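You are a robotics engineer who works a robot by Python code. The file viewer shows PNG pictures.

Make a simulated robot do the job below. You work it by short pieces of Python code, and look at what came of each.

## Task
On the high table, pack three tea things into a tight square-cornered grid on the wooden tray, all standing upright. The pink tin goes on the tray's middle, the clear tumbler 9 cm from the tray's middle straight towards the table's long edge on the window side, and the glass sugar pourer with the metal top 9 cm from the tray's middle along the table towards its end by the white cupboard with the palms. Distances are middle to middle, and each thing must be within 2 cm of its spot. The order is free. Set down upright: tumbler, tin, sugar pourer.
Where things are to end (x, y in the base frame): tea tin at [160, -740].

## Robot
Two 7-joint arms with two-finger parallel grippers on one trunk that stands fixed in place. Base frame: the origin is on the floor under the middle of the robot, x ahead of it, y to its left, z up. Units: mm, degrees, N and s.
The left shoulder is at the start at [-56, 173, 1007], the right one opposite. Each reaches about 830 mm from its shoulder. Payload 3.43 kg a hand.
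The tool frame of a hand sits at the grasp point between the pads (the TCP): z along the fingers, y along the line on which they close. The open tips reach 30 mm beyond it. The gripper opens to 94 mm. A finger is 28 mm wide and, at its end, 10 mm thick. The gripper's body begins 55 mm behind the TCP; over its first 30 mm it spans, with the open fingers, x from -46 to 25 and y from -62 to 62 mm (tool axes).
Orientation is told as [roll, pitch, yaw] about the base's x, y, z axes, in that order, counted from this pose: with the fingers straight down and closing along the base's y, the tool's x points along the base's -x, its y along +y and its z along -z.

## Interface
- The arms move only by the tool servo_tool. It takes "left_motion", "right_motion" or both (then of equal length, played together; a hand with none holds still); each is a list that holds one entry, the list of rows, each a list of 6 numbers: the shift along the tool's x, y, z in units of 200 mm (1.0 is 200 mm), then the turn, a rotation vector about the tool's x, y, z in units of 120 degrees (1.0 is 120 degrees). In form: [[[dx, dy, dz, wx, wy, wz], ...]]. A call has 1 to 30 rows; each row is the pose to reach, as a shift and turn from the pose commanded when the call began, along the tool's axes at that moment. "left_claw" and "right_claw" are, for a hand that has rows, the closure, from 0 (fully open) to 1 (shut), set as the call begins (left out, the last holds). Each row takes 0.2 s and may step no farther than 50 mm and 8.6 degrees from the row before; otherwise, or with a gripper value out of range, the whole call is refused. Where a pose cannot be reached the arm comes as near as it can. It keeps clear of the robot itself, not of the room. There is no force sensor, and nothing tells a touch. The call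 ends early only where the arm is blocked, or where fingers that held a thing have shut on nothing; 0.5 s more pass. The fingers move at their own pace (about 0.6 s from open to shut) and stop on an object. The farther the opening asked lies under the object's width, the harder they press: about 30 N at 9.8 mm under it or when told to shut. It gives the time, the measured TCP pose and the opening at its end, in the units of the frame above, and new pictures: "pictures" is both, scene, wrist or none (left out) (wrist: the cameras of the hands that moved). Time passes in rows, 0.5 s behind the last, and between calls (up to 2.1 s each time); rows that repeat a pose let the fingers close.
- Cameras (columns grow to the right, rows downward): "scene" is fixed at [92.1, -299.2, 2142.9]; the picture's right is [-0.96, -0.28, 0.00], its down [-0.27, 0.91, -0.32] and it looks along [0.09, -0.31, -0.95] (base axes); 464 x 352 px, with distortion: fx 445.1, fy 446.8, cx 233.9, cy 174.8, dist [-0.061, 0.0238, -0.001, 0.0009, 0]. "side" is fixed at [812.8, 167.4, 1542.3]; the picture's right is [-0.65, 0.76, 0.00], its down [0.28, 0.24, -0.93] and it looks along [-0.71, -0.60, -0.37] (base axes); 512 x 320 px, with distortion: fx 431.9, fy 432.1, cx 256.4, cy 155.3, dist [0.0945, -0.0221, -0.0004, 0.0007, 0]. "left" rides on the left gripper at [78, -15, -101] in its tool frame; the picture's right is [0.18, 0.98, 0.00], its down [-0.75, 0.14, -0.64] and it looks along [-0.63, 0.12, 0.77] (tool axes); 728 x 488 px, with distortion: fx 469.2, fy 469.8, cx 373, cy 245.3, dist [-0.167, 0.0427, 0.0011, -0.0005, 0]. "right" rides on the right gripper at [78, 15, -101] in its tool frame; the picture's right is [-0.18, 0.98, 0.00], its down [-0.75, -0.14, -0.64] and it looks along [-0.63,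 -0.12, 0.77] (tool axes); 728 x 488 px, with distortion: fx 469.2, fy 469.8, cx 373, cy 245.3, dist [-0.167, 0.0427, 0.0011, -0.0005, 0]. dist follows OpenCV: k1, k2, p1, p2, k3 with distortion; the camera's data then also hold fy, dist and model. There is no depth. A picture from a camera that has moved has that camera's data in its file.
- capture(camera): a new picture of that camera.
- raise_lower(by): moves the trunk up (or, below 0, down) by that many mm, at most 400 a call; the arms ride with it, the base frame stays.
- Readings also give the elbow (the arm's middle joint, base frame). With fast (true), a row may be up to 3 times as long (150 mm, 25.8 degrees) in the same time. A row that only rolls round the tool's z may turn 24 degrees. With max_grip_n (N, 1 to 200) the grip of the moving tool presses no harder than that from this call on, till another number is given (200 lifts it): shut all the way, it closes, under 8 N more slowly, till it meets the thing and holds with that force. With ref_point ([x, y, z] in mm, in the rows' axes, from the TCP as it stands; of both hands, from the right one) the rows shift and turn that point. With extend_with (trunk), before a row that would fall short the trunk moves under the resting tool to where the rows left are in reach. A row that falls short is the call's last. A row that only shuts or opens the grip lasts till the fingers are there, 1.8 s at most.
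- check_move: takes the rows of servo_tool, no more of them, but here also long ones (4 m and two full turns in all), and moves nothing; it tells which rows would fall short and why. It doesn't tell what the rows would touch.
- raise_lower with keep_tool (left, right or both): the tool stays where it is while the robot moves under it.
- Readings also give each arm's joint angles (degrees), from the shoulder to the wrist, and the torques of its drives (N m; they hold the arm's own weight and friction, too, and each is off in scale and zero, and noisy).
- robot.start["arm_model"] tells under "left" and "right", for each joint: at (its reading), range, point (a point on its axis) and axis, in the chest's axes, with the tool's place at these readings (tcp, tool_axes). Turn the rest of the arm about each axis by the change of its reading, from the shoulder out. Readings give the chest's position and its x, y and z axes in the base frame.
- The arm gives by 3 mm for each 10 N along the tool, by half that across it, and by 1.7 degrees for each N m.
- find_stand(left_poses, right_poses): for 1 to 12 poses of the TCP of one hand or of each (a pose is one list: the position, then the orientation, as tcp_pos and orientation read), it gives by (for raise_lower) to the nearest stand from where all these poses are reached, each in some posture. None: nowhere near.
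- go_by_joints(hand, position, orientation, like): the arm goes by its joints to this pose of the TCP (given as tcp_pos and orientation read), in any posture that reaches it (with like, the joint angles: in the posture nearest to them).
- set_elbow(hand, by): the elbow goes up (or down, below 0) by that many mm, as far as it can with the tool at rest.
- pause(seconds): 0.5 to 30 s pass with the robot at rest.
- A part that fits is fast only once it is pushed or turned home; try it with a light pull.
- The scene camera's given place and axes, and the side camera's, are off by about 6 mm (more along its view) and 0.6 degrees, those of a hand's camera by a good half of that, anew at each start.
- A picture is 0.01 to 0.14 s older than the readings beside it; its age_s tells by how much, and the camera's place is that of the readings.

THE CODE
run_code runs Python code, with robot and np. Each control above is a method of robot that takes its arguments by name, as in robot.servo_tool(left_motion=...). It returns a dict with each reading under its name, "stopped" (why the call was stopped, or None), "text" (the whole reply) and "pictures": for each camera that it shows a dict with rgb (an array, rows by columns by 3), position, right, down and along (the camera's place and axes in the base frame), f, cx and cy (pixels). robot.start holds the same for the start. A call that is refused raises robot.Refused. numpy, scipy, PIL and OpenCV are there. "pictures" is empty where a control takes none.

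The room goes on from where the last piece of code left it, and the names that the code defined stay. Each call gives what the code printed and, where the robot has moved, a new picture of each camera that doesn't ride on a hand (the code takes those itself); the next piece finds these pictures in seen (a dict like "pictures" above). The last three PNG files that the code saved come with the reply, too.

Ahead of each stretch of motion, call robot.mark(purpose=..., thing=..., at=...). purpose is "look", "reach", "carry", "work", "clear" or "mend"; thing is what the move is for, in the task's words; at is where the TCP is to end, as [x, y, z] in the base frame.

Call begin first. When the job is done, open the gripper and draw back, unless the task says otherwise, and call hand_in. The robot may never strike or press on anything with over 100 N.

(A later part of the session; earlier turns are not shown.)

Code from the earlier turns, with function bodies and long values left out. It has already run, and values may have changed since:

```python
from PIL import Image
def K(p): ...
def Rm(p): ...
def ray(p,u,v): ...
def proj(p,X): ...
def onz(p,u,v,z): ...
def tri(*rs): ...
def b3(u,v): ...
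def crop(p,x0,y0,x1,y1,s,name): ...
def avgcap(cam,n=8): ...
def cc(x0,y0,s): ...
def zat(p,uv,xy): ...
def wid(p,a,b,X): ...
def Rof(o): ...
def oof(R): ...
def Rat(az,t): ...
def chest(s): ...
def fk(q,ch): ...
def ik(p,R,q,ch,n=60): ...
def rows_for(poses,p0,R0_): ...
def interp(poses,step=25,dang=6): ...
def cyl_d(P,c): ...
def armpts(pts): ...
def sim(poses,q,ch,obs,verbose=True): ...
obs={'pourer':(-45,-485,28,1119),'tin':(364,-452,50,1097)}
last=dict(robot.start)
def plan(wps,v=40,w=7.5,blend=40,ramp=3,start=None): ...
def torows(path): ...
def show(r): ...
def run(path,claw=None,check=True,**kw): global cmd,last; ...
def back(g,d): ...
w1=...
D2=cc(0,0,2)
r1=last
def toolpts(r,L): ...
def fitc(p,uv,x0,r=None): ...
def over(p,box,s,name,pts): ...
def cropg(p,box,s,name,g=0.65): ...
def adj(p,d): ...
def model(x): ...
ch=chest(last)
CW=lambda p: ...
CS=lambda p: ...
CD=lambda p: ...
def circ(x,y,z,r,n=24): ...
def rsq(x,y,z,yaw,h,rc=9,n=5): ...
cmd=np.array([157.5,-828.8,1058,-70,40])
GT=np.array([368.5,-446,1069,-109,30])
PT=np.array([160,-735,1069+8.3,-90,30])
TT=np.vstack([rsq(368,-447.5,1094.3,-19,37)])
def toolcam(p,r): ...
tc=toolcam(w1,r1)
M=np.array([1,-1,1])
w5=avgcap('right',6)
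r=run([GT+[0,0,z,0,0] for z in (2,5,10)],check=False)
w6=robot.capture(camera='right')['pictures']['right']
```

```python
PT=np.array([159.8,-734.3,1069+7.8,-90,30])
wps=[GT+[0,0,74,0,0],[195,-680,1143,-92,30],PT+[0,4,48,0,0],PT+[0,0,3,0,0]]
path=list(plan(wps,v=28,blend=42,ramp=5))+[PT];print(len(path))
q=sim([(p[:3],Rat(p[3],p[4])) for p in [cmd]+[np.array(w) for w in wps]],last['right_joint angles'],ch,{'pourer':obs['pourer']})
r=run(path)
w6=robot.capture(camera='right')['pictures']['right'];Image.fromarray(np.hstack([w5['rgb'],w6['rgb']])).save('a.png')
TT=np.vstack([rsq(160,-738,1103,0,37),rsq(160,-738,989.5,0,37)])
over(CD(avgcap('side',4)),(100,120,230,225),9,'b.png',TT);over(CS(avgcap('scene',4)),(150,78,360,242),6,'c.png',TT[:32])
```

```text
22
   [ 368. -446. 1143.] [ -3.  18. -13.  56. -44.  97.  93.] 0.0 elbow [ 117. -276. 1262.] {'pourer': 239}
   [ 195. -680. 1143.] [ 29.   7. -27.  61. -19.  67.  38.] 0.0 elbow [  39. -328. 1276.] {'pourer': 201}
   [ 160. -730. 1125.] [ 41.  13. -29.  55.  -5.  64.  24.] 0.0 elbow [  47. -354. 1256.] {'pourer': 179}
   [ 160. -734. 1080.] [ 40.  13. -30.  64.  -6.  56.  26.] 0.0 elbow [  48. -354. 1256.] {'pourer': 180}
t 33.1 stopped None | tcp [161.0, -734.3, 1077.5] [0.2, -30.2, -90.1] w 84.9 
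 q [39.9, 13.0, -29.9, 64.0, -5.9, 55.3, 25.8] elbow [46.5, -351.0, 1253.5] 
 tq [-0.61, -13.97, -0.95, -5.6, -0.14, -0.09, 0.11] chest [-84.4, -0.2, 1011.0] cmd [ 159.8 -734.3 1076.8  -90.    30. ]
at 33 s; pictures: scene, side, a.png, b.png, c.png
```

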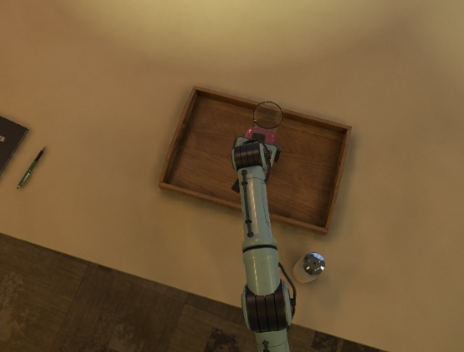

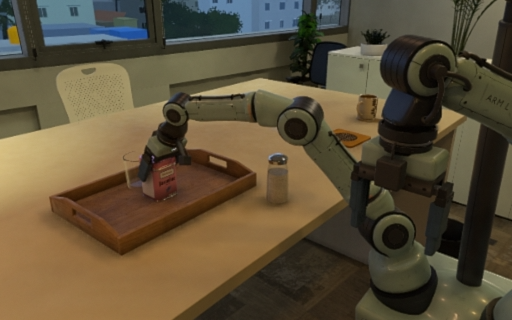

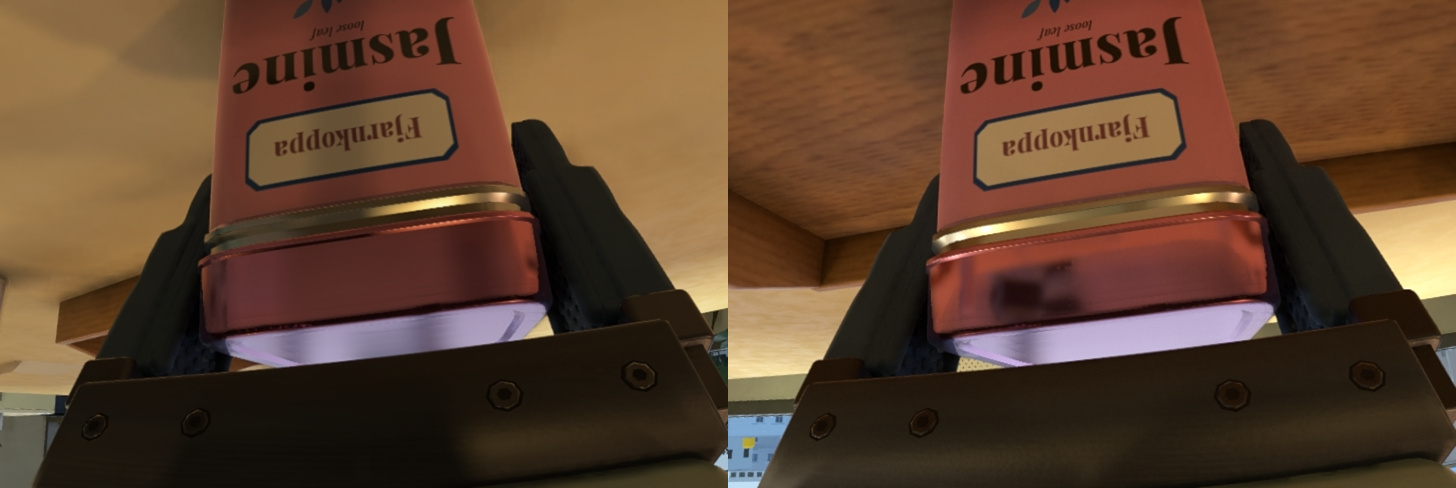

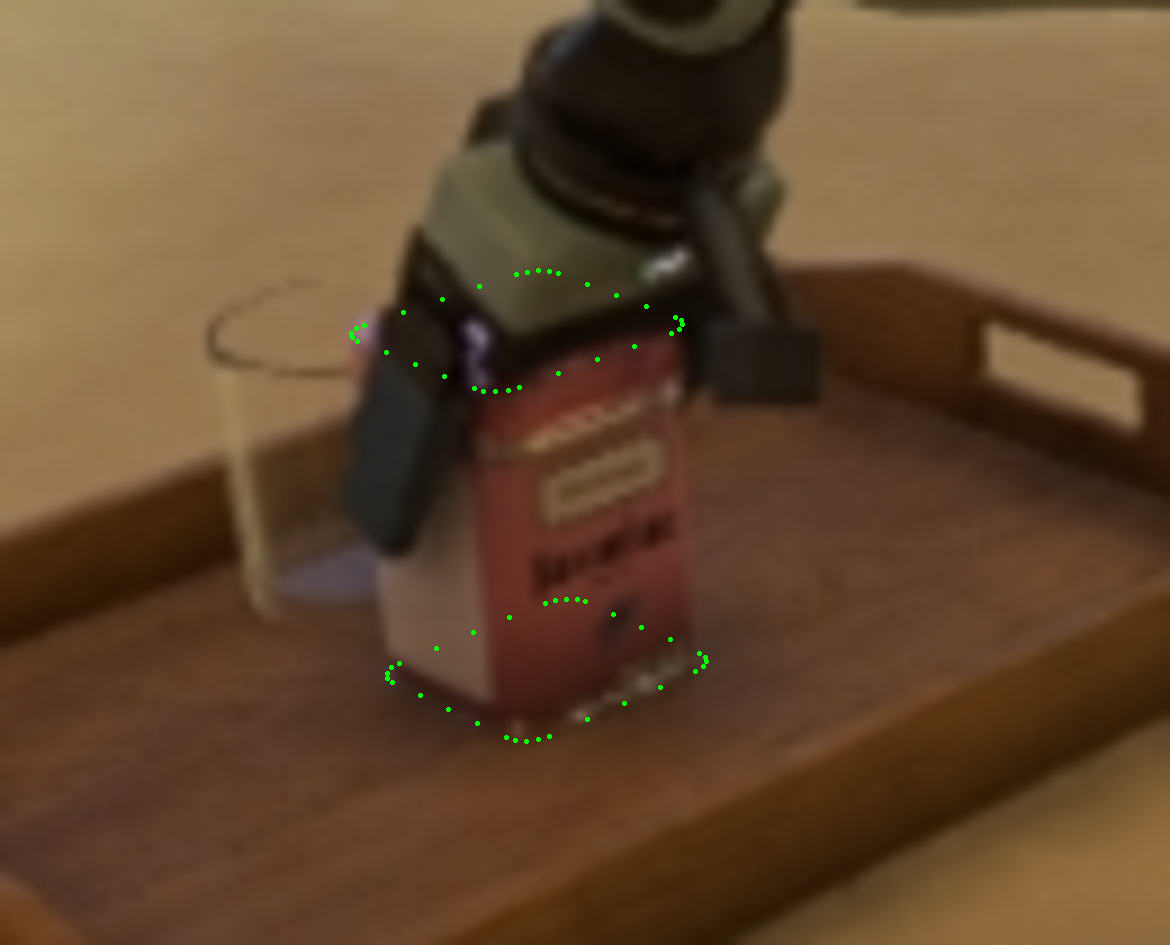

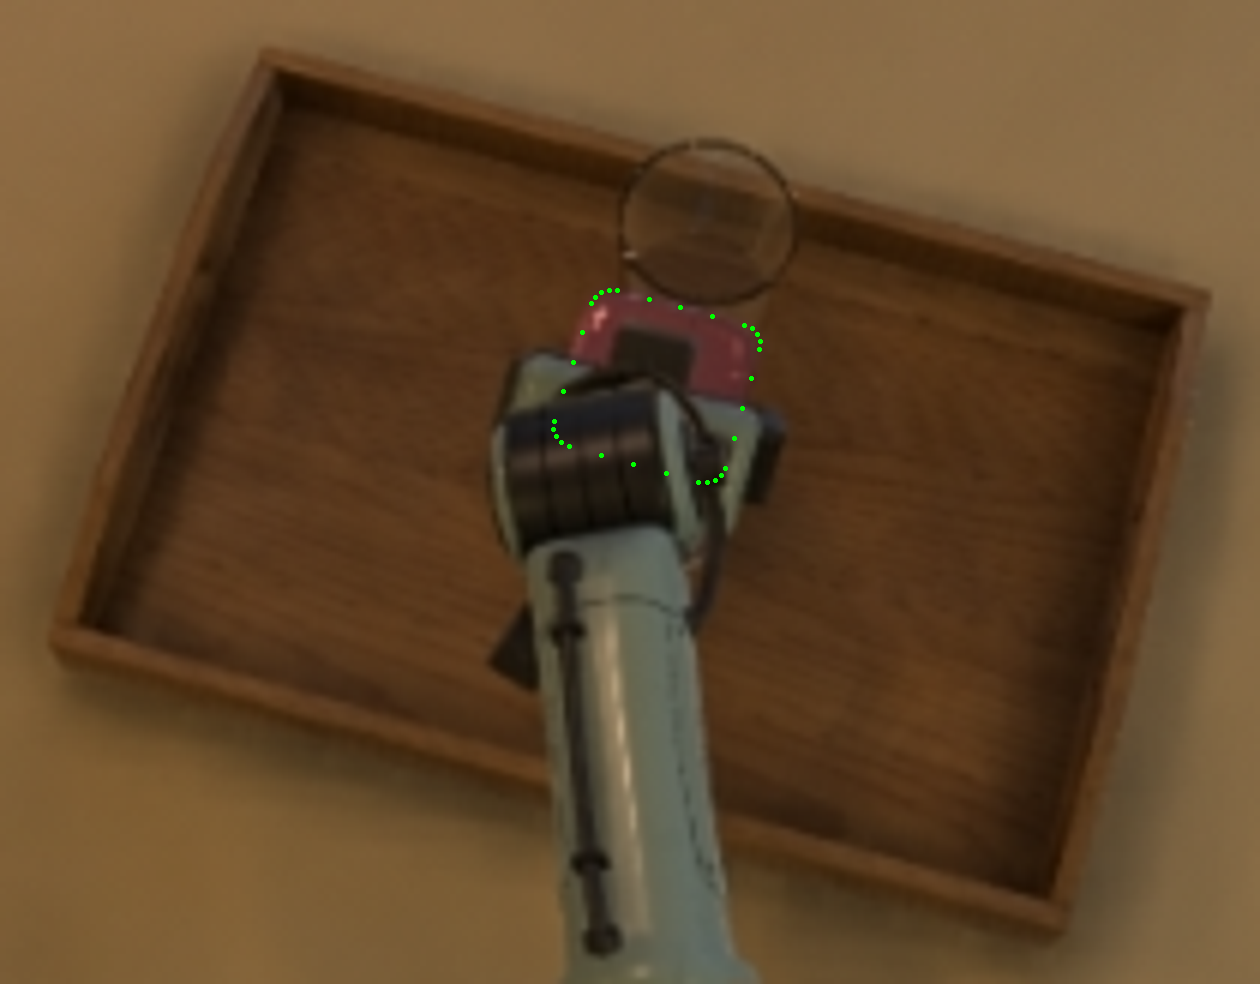

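```python
c1=CW(w1);pc=np.array([-41.2,-481.5])
for uv in [(266,90),(255,200),(244,300),(235,400),(229,450),(222,480),(231,500),(231,535),(190,572)]:
    o,d=ray(c1,*D2(*uv));n=np.array([-d[1],d[0]]);n/=np.linalg.norm(n)
    print(uv,round(float(n@(pc-o[:2])),1),zat(c1,D2(*uv),pc)[2])
cropg(w1,(0,0,200,320),4,'a.png')
def tcp_for(c,z,az,t,h0): return np.array([c[0]-h0*np.cos(np.radians(az)),c[1]-h0*np.sin(np.radians(az)),z,az,t])
U=back(cmd,75)+[0,0,8,0,0]
for t,azp in ((30,-30),(30,-35),(28,-38)):
    GP=tcp_for(pc,1104,-65,t,6);PP=tcp_for((69,-738),1104+8.5,azp,t,6)
    wps=[U,[110,-630,1185,-83,30],GP+[-4,8,85,0,0],GP,GP+[0,0,70,0,0],[45,-680,1174,azp-5,t],PP+[-4,2,40,0,0],PP]
    print(t,azp,robot.check_move(right_motion=torows([np.array(w,float) for w in wps]))['text'])
    sim([(p[:3],Rat(p[3],p[4])) for p in [cmd]+[np.array(w) for w in wps]],last['right_joint angles'],ch,{})
    F=np.array([(x,s_*y,z) for x in(-14,14) for s_ in(-1,1) for y,z in((38,30),(48,30),(53,0),(55,-20))])
    W=PP[:3]+F@Rat(azp,t).T;print('max x of fingers (76 open) under z=1108',W[W[:,2]<1108][:,0].max())
```

```text
(266, 90) -33.5 981.2
(255, 200) -32.1 1015.3
(244, 300) -30.1 1043.7
(235, 400) -28.4 1070.1
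(229, 450) -27.0 1082.8
(222, 480) -25.4 1090.1
(231, 500) -27.4 1095.1
(231, 535) -27.3 1103.6
(190, 572) -17.9 1112.0
30 -30 every row is in reach
   [ 160. -697. 1150.] [ 34.   6. -29.  61. -13.  66.  29.] 0.0 elbow [  28. -330. 1279.] {}
   [ 110. -630. 1185.] [ 29. -13. -24.  79. -24.  66.  28.] 0.0 elbow [ -57. -276. 1314.] {}
   [ -48. -468. 1189.] [ 30. -56. -18. 110. -30.  73.  10.] 0.0 elbow [-242. -135. 1269.] {}
   [ -44. -476. 1104.] [ 30. -58. -25. 126. -35.  59.  14.] 0.0 elbow [-251. -133. 1262.] {}
   [ -44. -476. 1174.] [ 30. -56. -20. 112. -31.  70.  11.] 0.0 elbow [-242. -140. 1269.] {}
   [  45. -680. 1174.] [-26. -33. -64.  63. -28.  78. -26.] 0.1 elbow [-154. -363. 1251.] {}
   [  60. -733. 1152.] [-52. -35. -81.  43. -33.  85. -35.] 0.1 elbow [-112. -420. 1210.] {}
   [  64. -735. 1112.] [-47. -38. -80.  54. -33.  76. -33.] 0.0 elbow [-133. -417. 1207.] {}
max x of fingers (76 open) under z=1108 111.29422863405995
30 -35 every row is in reach
   [ 160. -697. 1150.] [ 34.   6. -29.  61. -13.  66.  29.] 0.0 elbow [  28. -330. 1279.] {}
   [ 110. -630. 1185.] [ 29. -13. -24.  79. -24.  66.  28.] 0.0 elbow [ -57. -276. 1314.] {}
   [ -48. -468. 1189.] [ 30. -56. -18. 110. -30.  73.  10.] 0.0 elbow [-242. -135. 1269.] {}
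   [ -44. -476. 1104.] [ 30. -58. -25. 126. -35.  59.  14.] 0.0 elbow [-251. -133. 1262.] {}
   [ -44. -476. 1174.] [ 30. -56. -20. 112. -31.  70.  11.] 0.0 elbow [-242. -140. 1269.] {}
   [  45. -680. 1174.] [-23. -31. -64.  66. -27.  75. -22.] 0.1 elbow [-150. -354. 1259.] {}
   [  60. -733. 1152.] [-48. -34. -82.  47. -31.  81. -30.] 0.1 elbow [-115. -410. 1220.] {}
   [  64. -735. 1112.] [-44. -36. -81.  58. -31.  73. -28.] 0.0 elbow [-133. -408. 1217.] {}
max x of fingers (76 open) under z=1108 113.83572806227826
28 -38 every row is in reach
   [ 160. -697. 1150.] [ 34.   6. -29.  61. -13.  66.  29.] 0.0 elbow [  28. -330. 1279.] {}
   [ 110. -630. 1185.] [ 29. -13. -24.  79. -24.  66.  28.] 0.0 elbow [ -57. -276. 1314.] {}
   [ -48. -468. 1189.] [ 30. -55. -19. 109. -29.  75.  10.] 0.0 elbow [-238. -140. 1272.] {}
   [ -44. -476. 1104.] [ 30. -57. -25. 124. -34.  60.  13.] 0.0 elbow [-248. -138. 1265.] {}
   [ -44. -476. 1174.] [ 29. -55. -20. 111. -30.  72.  10.] 0.0 elbow [-238. -145. 1273.] {}
   [  45. -680. 1174.] [-22. -28. -67.  64. -25.  76. -20.] 0.1 elbow [-138. -351. 1265.] {}
   [  60. -732. 1152.] [-50. -32. -86.  46. -30.  82. -27.] 0.1 elbow [-106. -409. 1224.] {}
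   [  64. -734. 1112.] [-45. -33. -85.  57. -30.  73. -26.] 0.0 elbow [-123. -406. 1223.] {}
max x of fingers (76 open) under z=1108 114.66295626624239
at 33 s; pictures: scene, side, a.png
```

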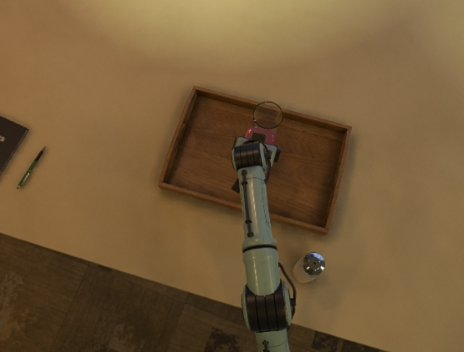

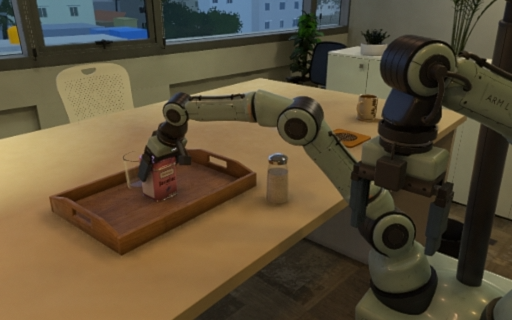

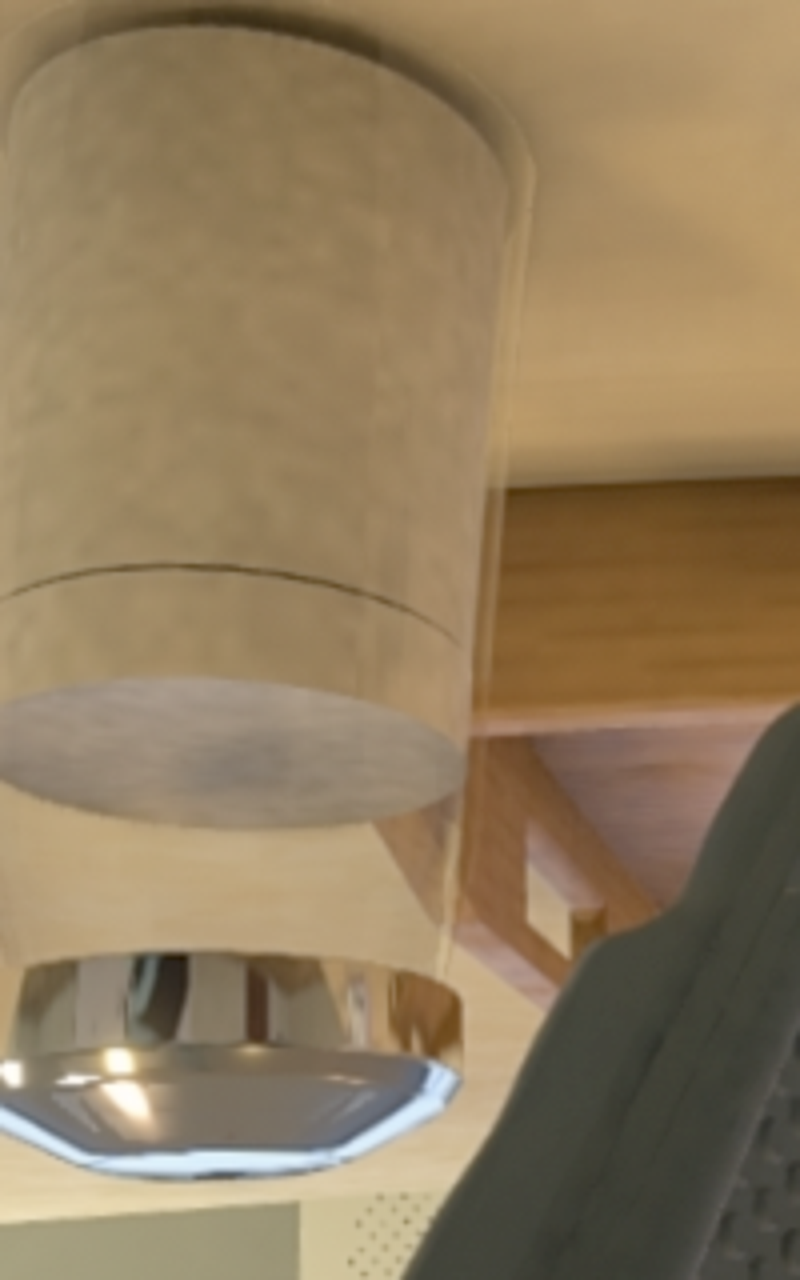

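```python
U=back(cmd,80)+[0,0,10,0,0]
robot.mark(purpose='clear',thing='pink tea tin',at=U[:3].tolist())
r=run([cmd.copy()]+list(plan([U],v=28)),claw=0)
GP=tcp_for(pc,1103,-62,30,6)-[0.5,0.5,0,0,0]
if r and not r['stopped'] and r['right_gripper_width']>92:
    robot.mark(purpose='reach',thing='glass sugar pourer',at=GP[:3].tolist())
    path=plan([GP+[-2,4,87,0,0],GP],v=38,blend=38,ramp=4);print(len(path))
    r=run(path)
    w7=robot.capture(camera='right')['pictures']['right']; over(CW(w7),(0,0,728,488),2,'a.png',np.vstack([circ(*pc,1094,26.8),circ(*pc,1044,29.6)]))
    sc4=avgcap('scene',4);over(CS(sc4),(140,78,370,320),5,'c.png',np.vstack([circ(160,-829,1082,40),TT[:32]]))
    cropg(avgcap('side',4),(220,110,340,220),8,'b.png')
```

```text
t 35.3 stopped None | tcp [159.9, -694.1, 1155.2] [0.2, -30.2, -90.1] w 94.1 
 q [33.4, 5.6, -29.2, 60.2, -13.3, 66.6, 29.3] elbow [26.0, -326.2, 1278.2] 
 tq [-0.25, -11.92, 0.03, -7.15, -0.16, -0.39, 0.0] chest [-84.5, -0.2, 1010.9] cmd [ 159.8 -694.3 1156.1  -90.    30. ]
14
t 38.5 stopped None | tcp [-44.7, -475.6, 1101.8] [0.1, -30.0, -62.0] w 94.1 
 q [31.3, -57.7, -26.1, 125.6, -32.1, 57.0, 7.8] elbow [-248.8, -128.3, 1263.9] 
 tq [2.93, 1.91, 4.02, -6.15, -0.06, -0.62, 0.06] chest [-84.5, -0.2, 1010.9] cmd [ -44.5 -476.7 1103.   -62.    30. ]
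at 39 s; pictures: scene, side, a.png, c.png, b.png
```

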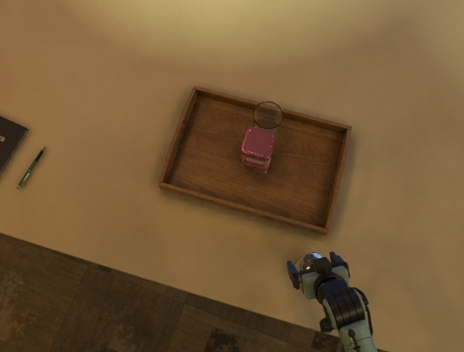

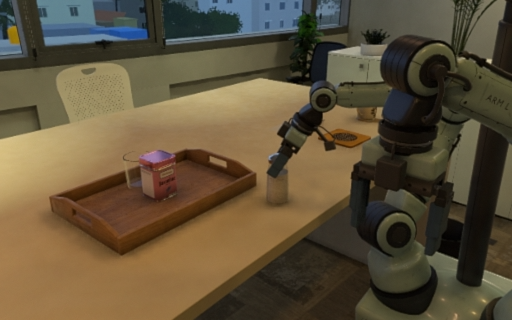

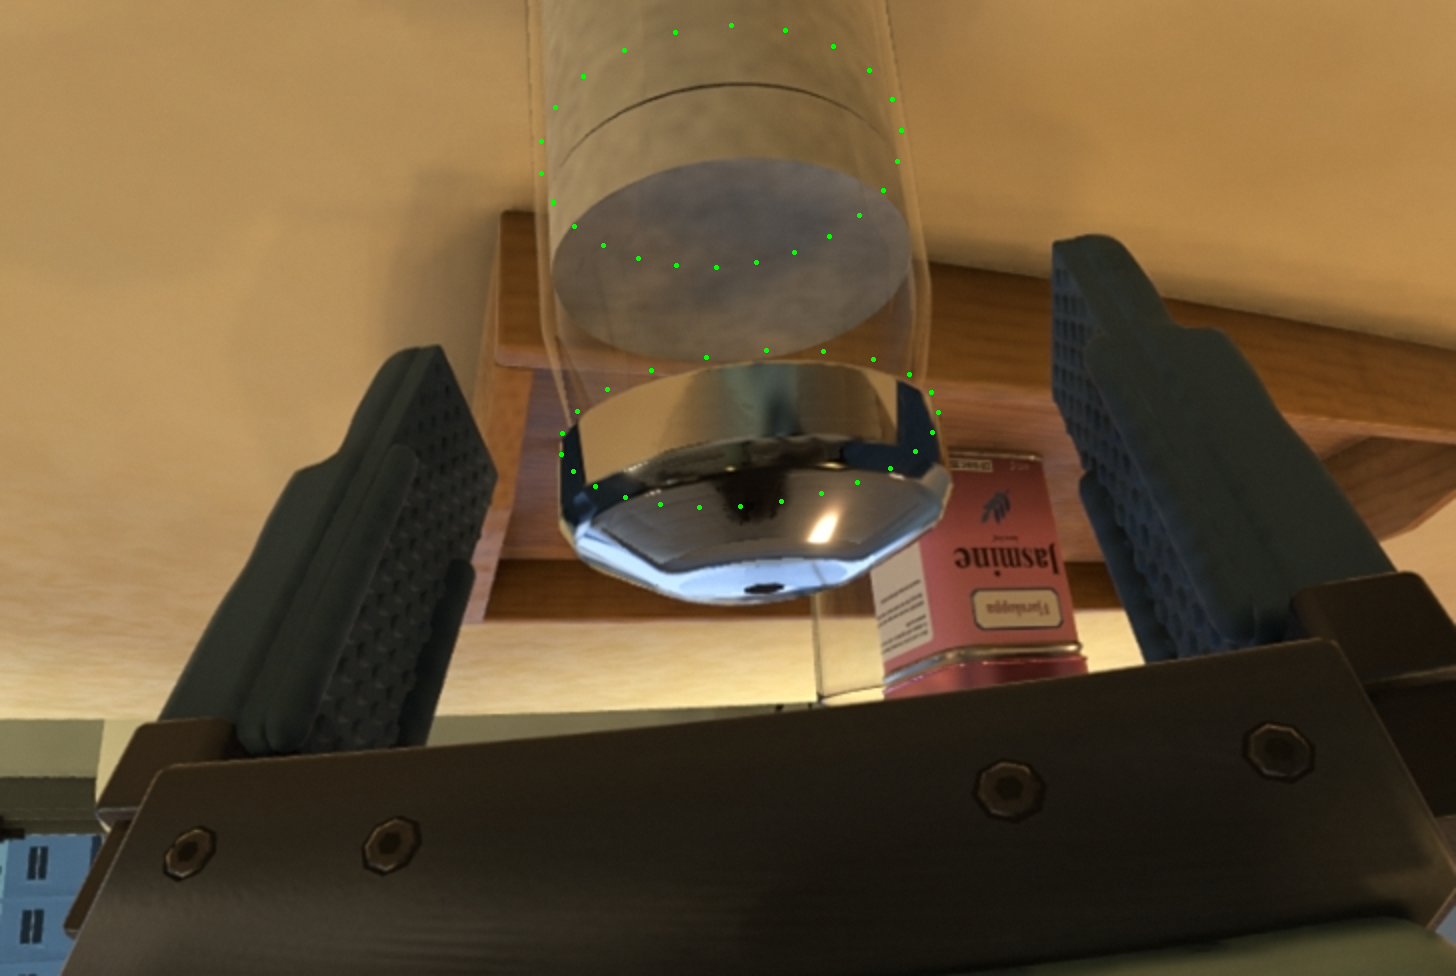

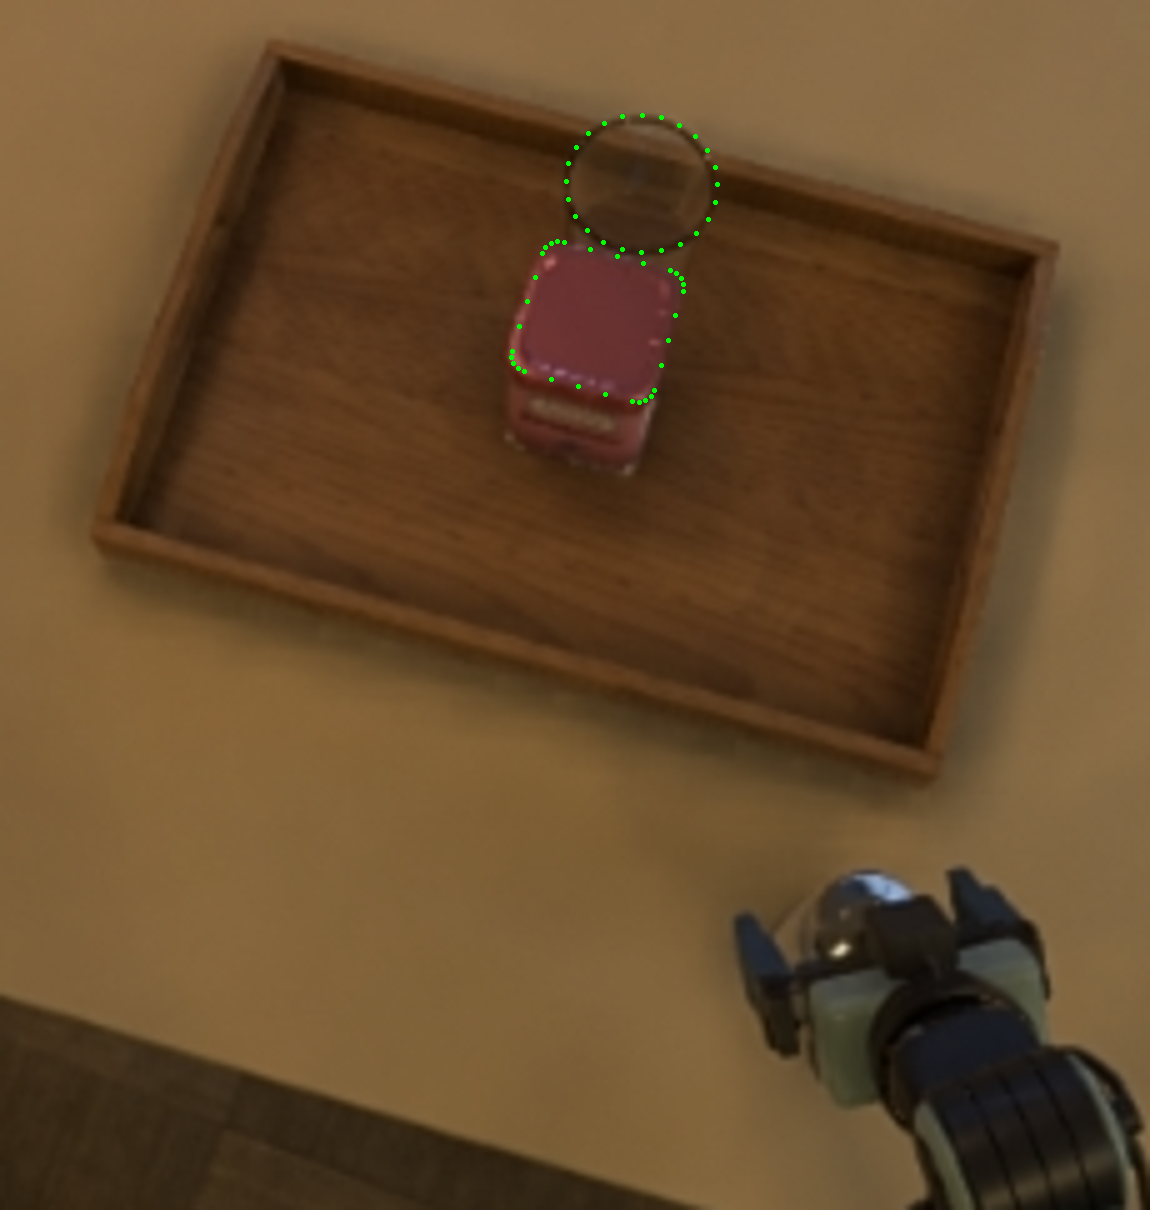

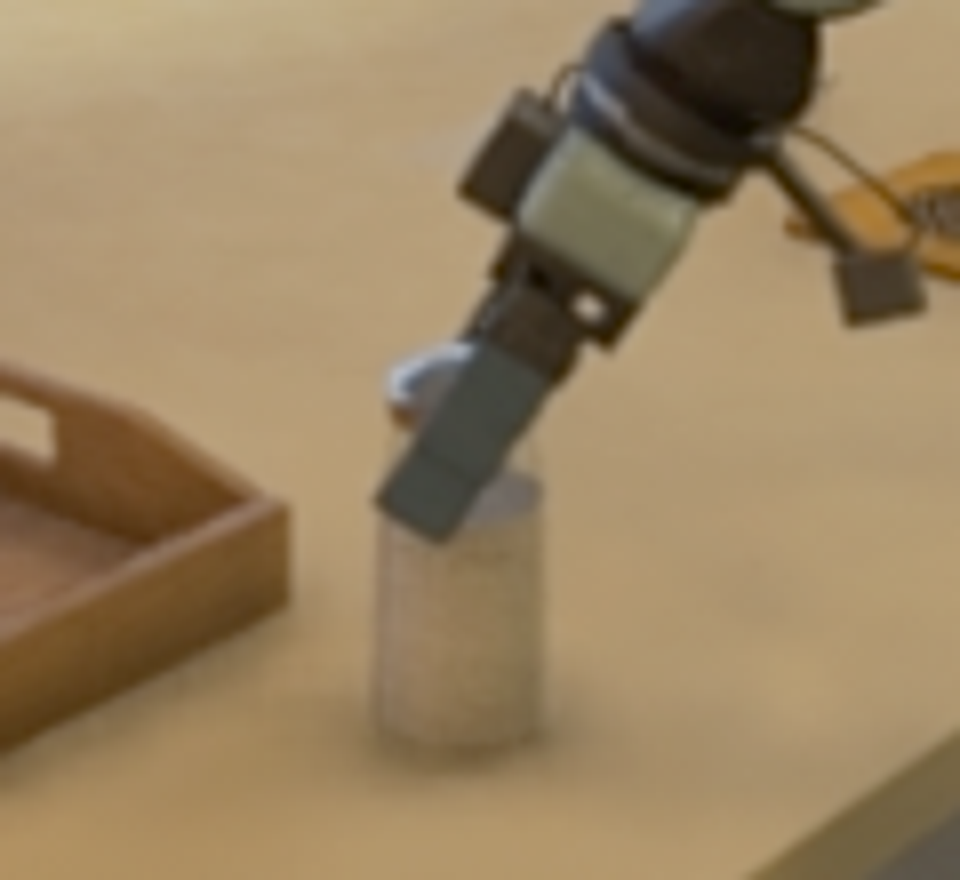

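```python
r=run([GP],claw=1,check=False); rg=r
w8=robot.capture(camera='right')['pictures']['right']
PP=tcp_for((70,-738.5),1103+8.0,-32,30,6.5)-[0.4,0.5,0,0,0]
if 50<r['right_gripper_width']<64:
    robot.mark(purpose='carry',thing='glass sugar pourer',at=PP[:3].tolist())
    r=run([GP+[0,0,z,0,0] for z in (2,5,10)],check=False)
w9=robot.capture(camera='right')['pictures']['right']
Image.fromarray(np.hstack([w8['rgb'],w9['rgb']])).save('a.png')
cropg(avgcap('side',4),(220,110,340,220),8,'b.png')
```

```text
t 39.5 stopped None | tcp [-44.8, -475.5, 1101.9] [0.1, -30.1, -62.1] w 57.6 
 q [31.3, -57.7, -26.1, 125.6, -32.0, 57.0, 7.8] elbow [-248.8, -128.3, 1263.9] 
 tq [2.61, 2.51, 3.95, -6.42, -0.01, -0.47, 0.0] chest [-84.5, -0.2, 1010.9] cmd [ -44.5 -476.7 1103.   -62.    30. ]
t 40.7 stopped None | tcp [-44.6, -475.9, 1112.9] [0.1, -29.9, -62.1] w 57.6 
 q [31.2, -57.5, -25.3, 123.7, -31.3, 58.8, 7.5] elbow [-247.0, -129.4, 1263.9] 
 tq [2.77, 1.43, 5.25, -8.12, 0.03, -0.92, -0.01] chest [-84.5, -0.5, 1010.9] cmd [ -44.5 -476.7 1113.   -62.    30. ]
at 41 s; pictures: scene, side, a.png, b.png
```

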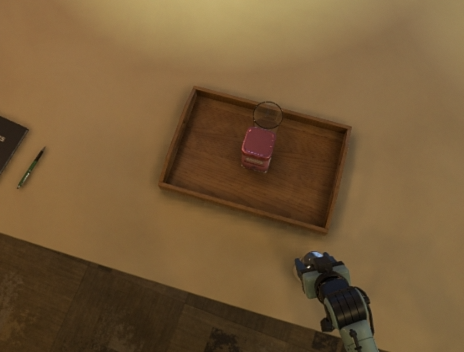

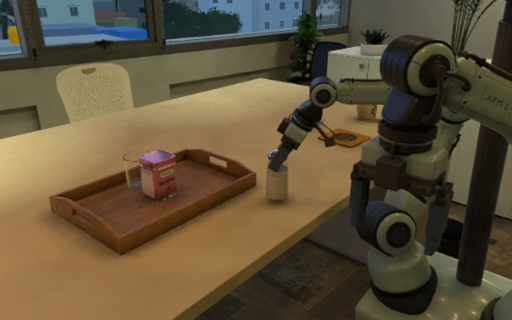

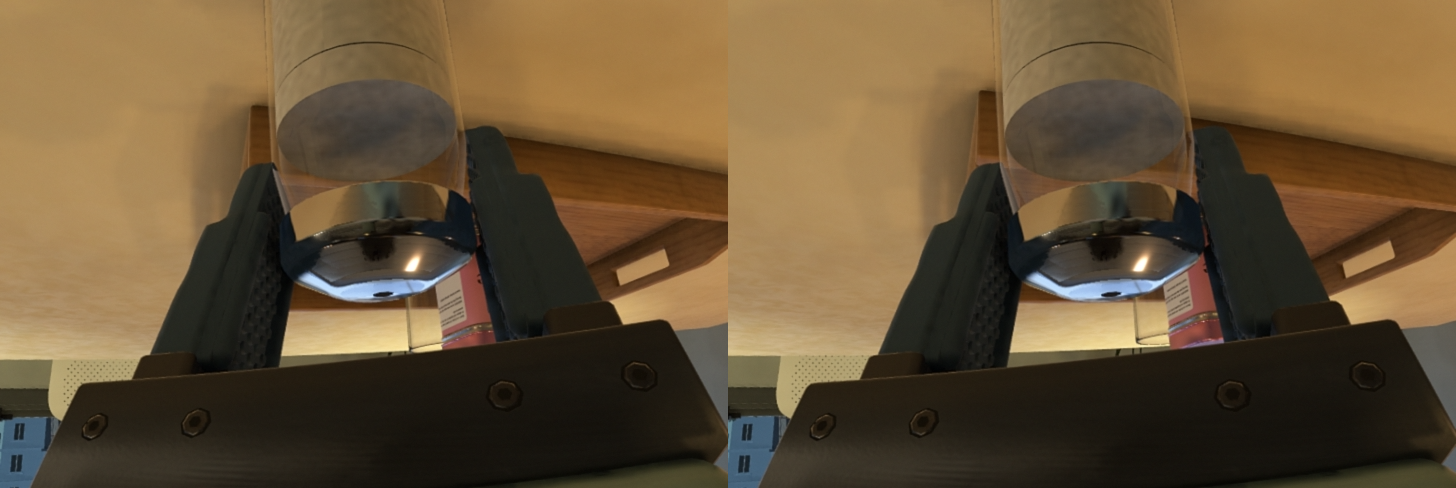

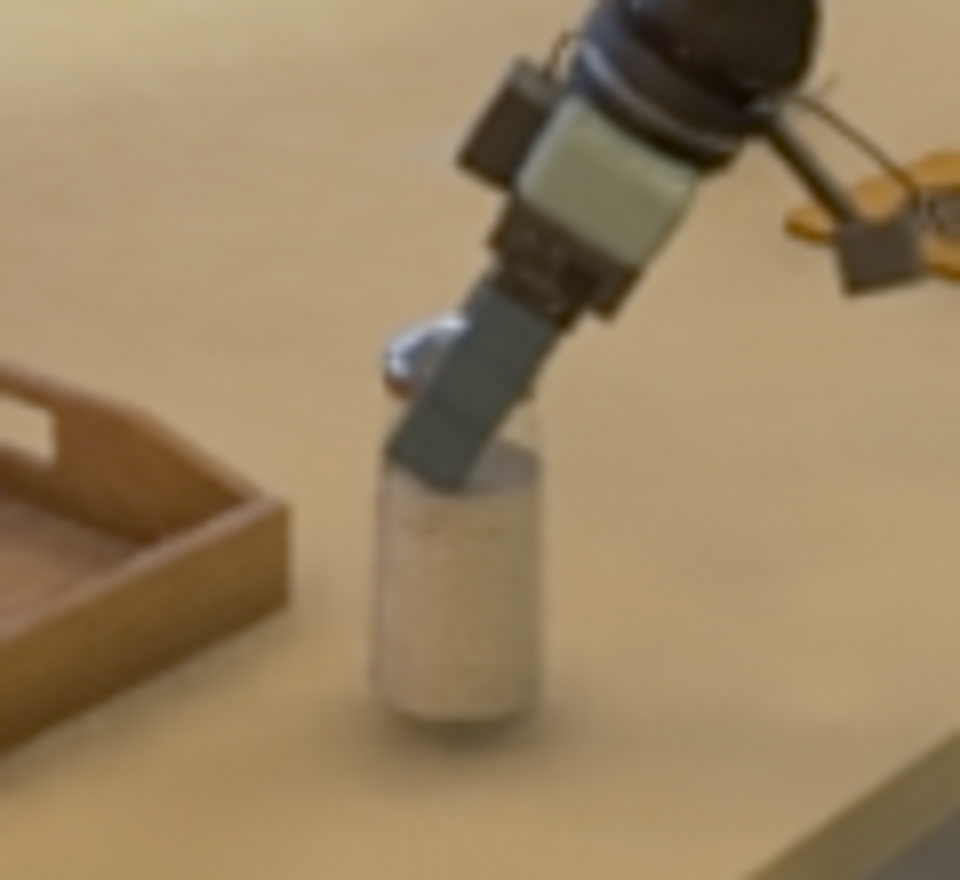

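```python
wps=[GP+[0,0,72,0,0],[40,-675,1175,-38,30],PP+[-3,2,42,0,0],PP+[0,0,3,0,0]]
path=list(plan(wps,v=26,blend=42,ramp=5))+[PP];print(len(path))
r=run(path)
w9=robot.capture(camera='right')['pictures']['right'];Image.fromarray(np.hstack([w8['rgb'],w9['rgb']])).save('a.png')
PC=np.vstack([circ(70,-738.5,1103,26.8),circ(70,-738.5,989.5,32)])
over(CD(avgcap('side',4)),(100,100,260,225),8,'b.png',PC);over(CS(avgcap('scene',4)),(150,78,360,242),6,'c.png',np.vstack([TT[:32],PC[:24]]))
```

```text
20
t 45.1 stopped None | tcp [64.2, -735.1, 1111.0] [0.1, -30.2, -32.1] w 57.6 
 q [-45.7, -35.5, -83.4, 55.8, -28.6, 73.6, -32.4] elbow [-130.8, -409.6, 1215.2] 
 tq [3.23, 12.44, 5.57, -5.74, 0.46, -0.39, 0.01] chest [-84.5, -0.4, 1010.9] cmd [  64.1 -735.6 1111.   -32.    30. ]
at 45 s; pictures: scene, side, a.png, b.png, c.png
```

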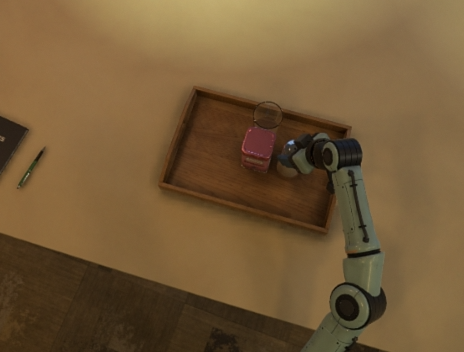

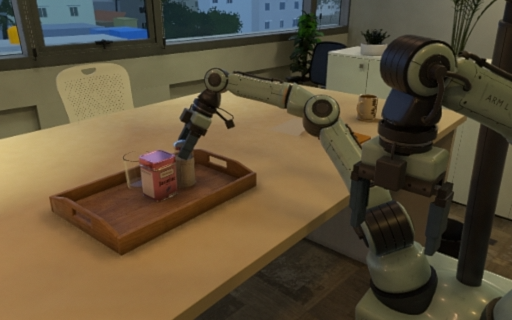

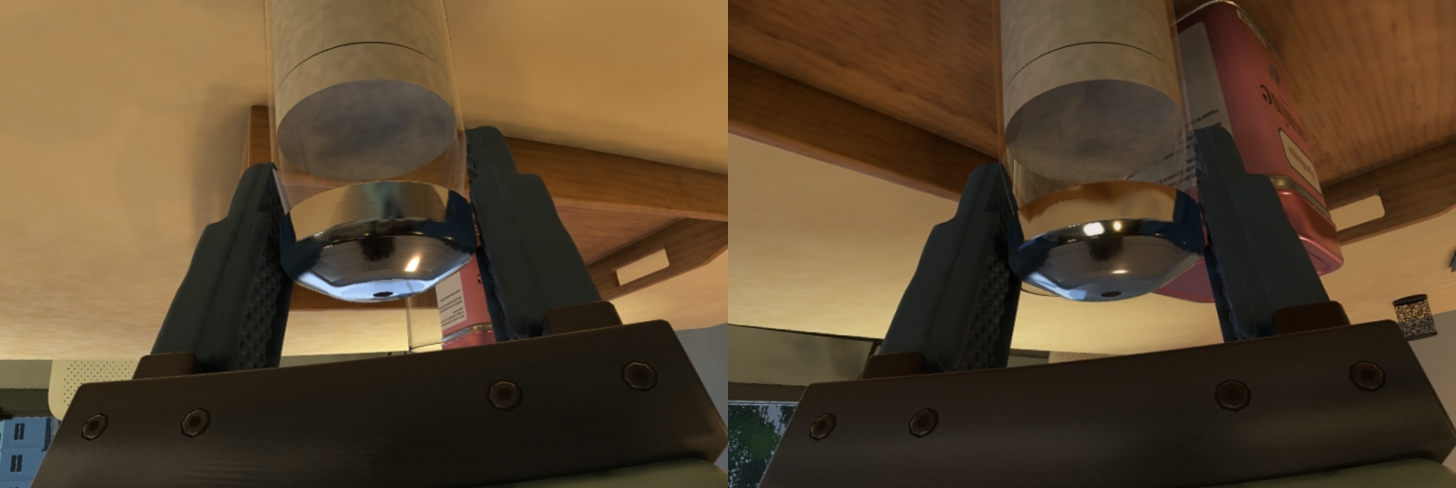

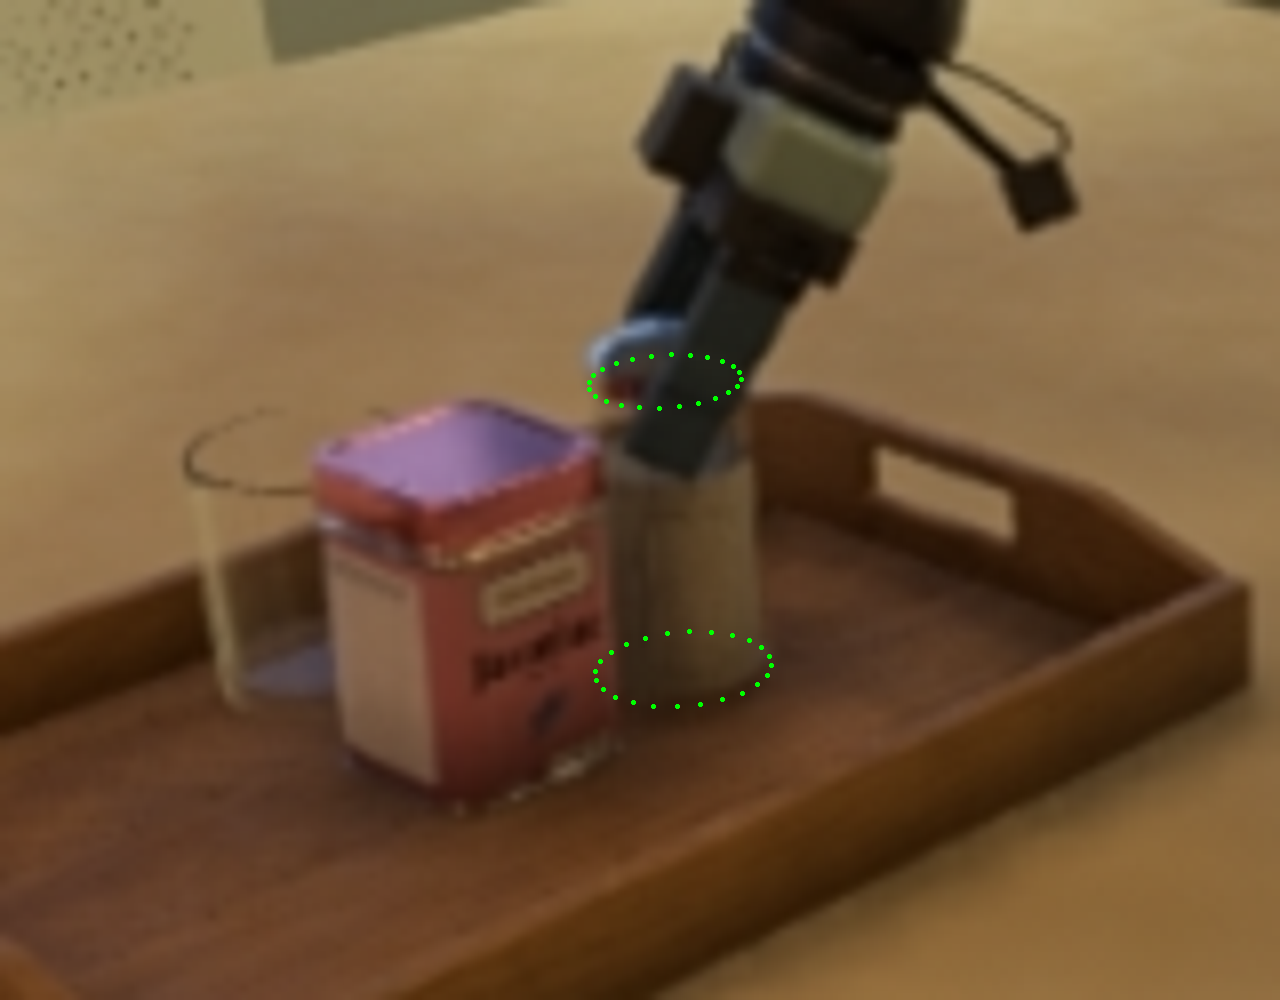

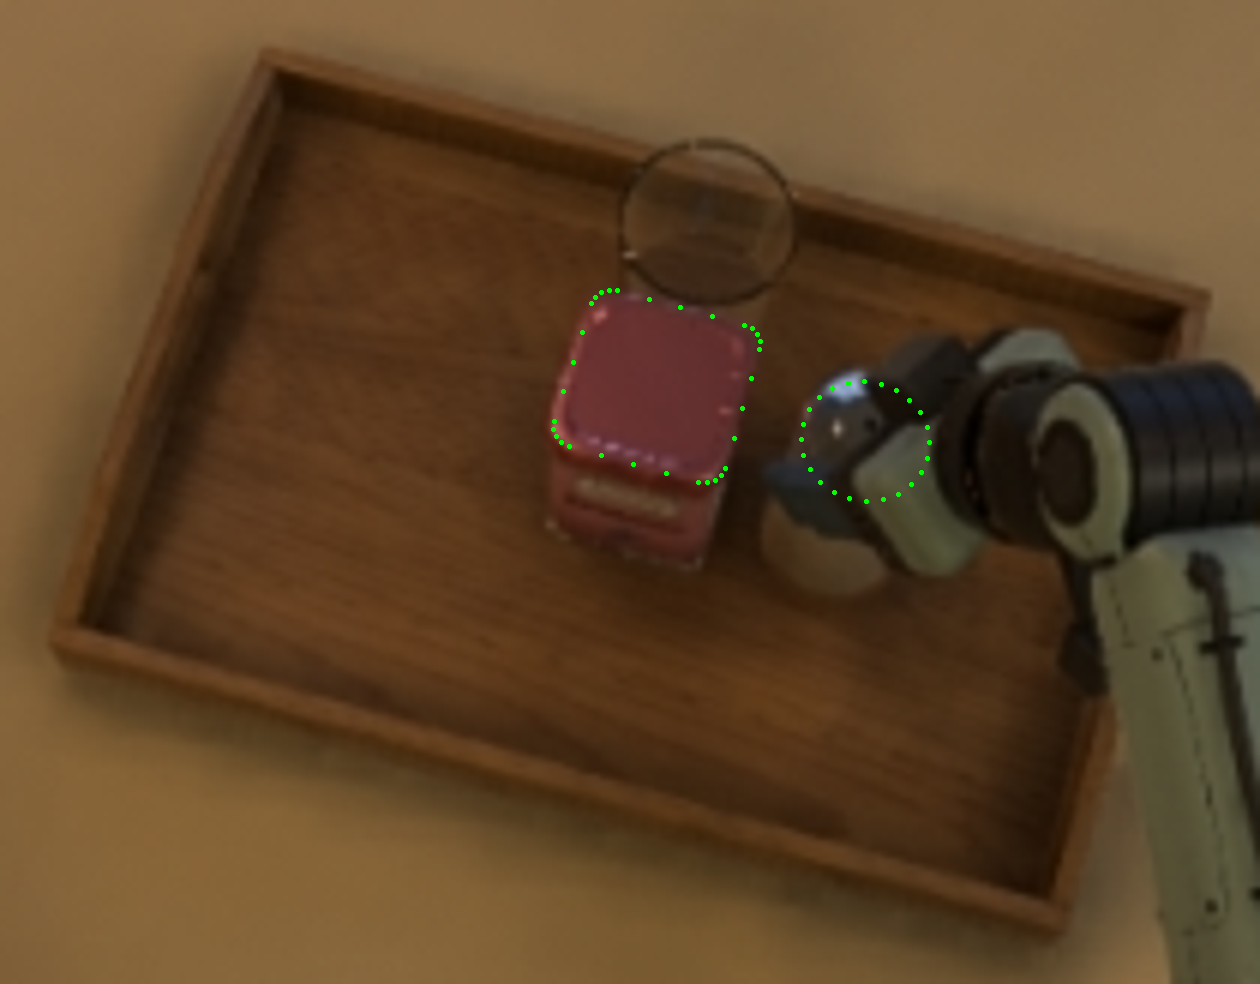

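```python
U=back(cmd,55)+[0,0,4,0,0];H=np.array([10,-500,1225,-50,25])
robot.mark(purpose='clear',thing='glass sugar pourer',at=H[:3].tolist())
r=run([cmd.copy()]+list(plan([U],v=26)),claw=0.18)
if r and not r['stopped']:
    r=run(plan([H],v=38),claw=0)
sf=avgcap('scene');df=avgcap('side')
over(CS(sf),(150,78,360,242),6,'c.png',np.vstack([TT[:32],circ(70,-738.5,1110,26.8),circ(160,-829,1082,40)]));cropg(df,(40,110,270,265),6,'b.png')
```

```text
t 47.0 stopped None | tcp [41.0, -720.4, 1161.7] [0.1, -30.3, -32.1] w 76.7 
 q [-42.5, -33.1, -80.2, 48.6, -26.5, 82.2, -34.5] elbow [-127.8, -399.4, 1227.0] 
 tq [3.2, 11.39, 4.79, -4.71, 0.46, -0.35, 0.01] chest [-84.5, -0.2, 1010.9] cmd [  40.8 -721.  1162.6  -32.    30. ]
t 49.2 stopped None | tcp [10.1, -499.6, 1224.4] [0.0, -25.1, -49.9] w 93.6 
 q [22.5, -42.5, -20.4, 92.4, -23.0, 81.3, -3.2] elbow [-202.9, -203.9, 1293.1] 
 tq [1.96, -0.06, 3.6, -6.14, 0.2, -0.35, -0.01] chest [-86.5, 1.2, 1010.5] cmd [  10. -500. 1225.  -50.   25.]
at 49 s; pictures: scene, side, c.png, b.png
```

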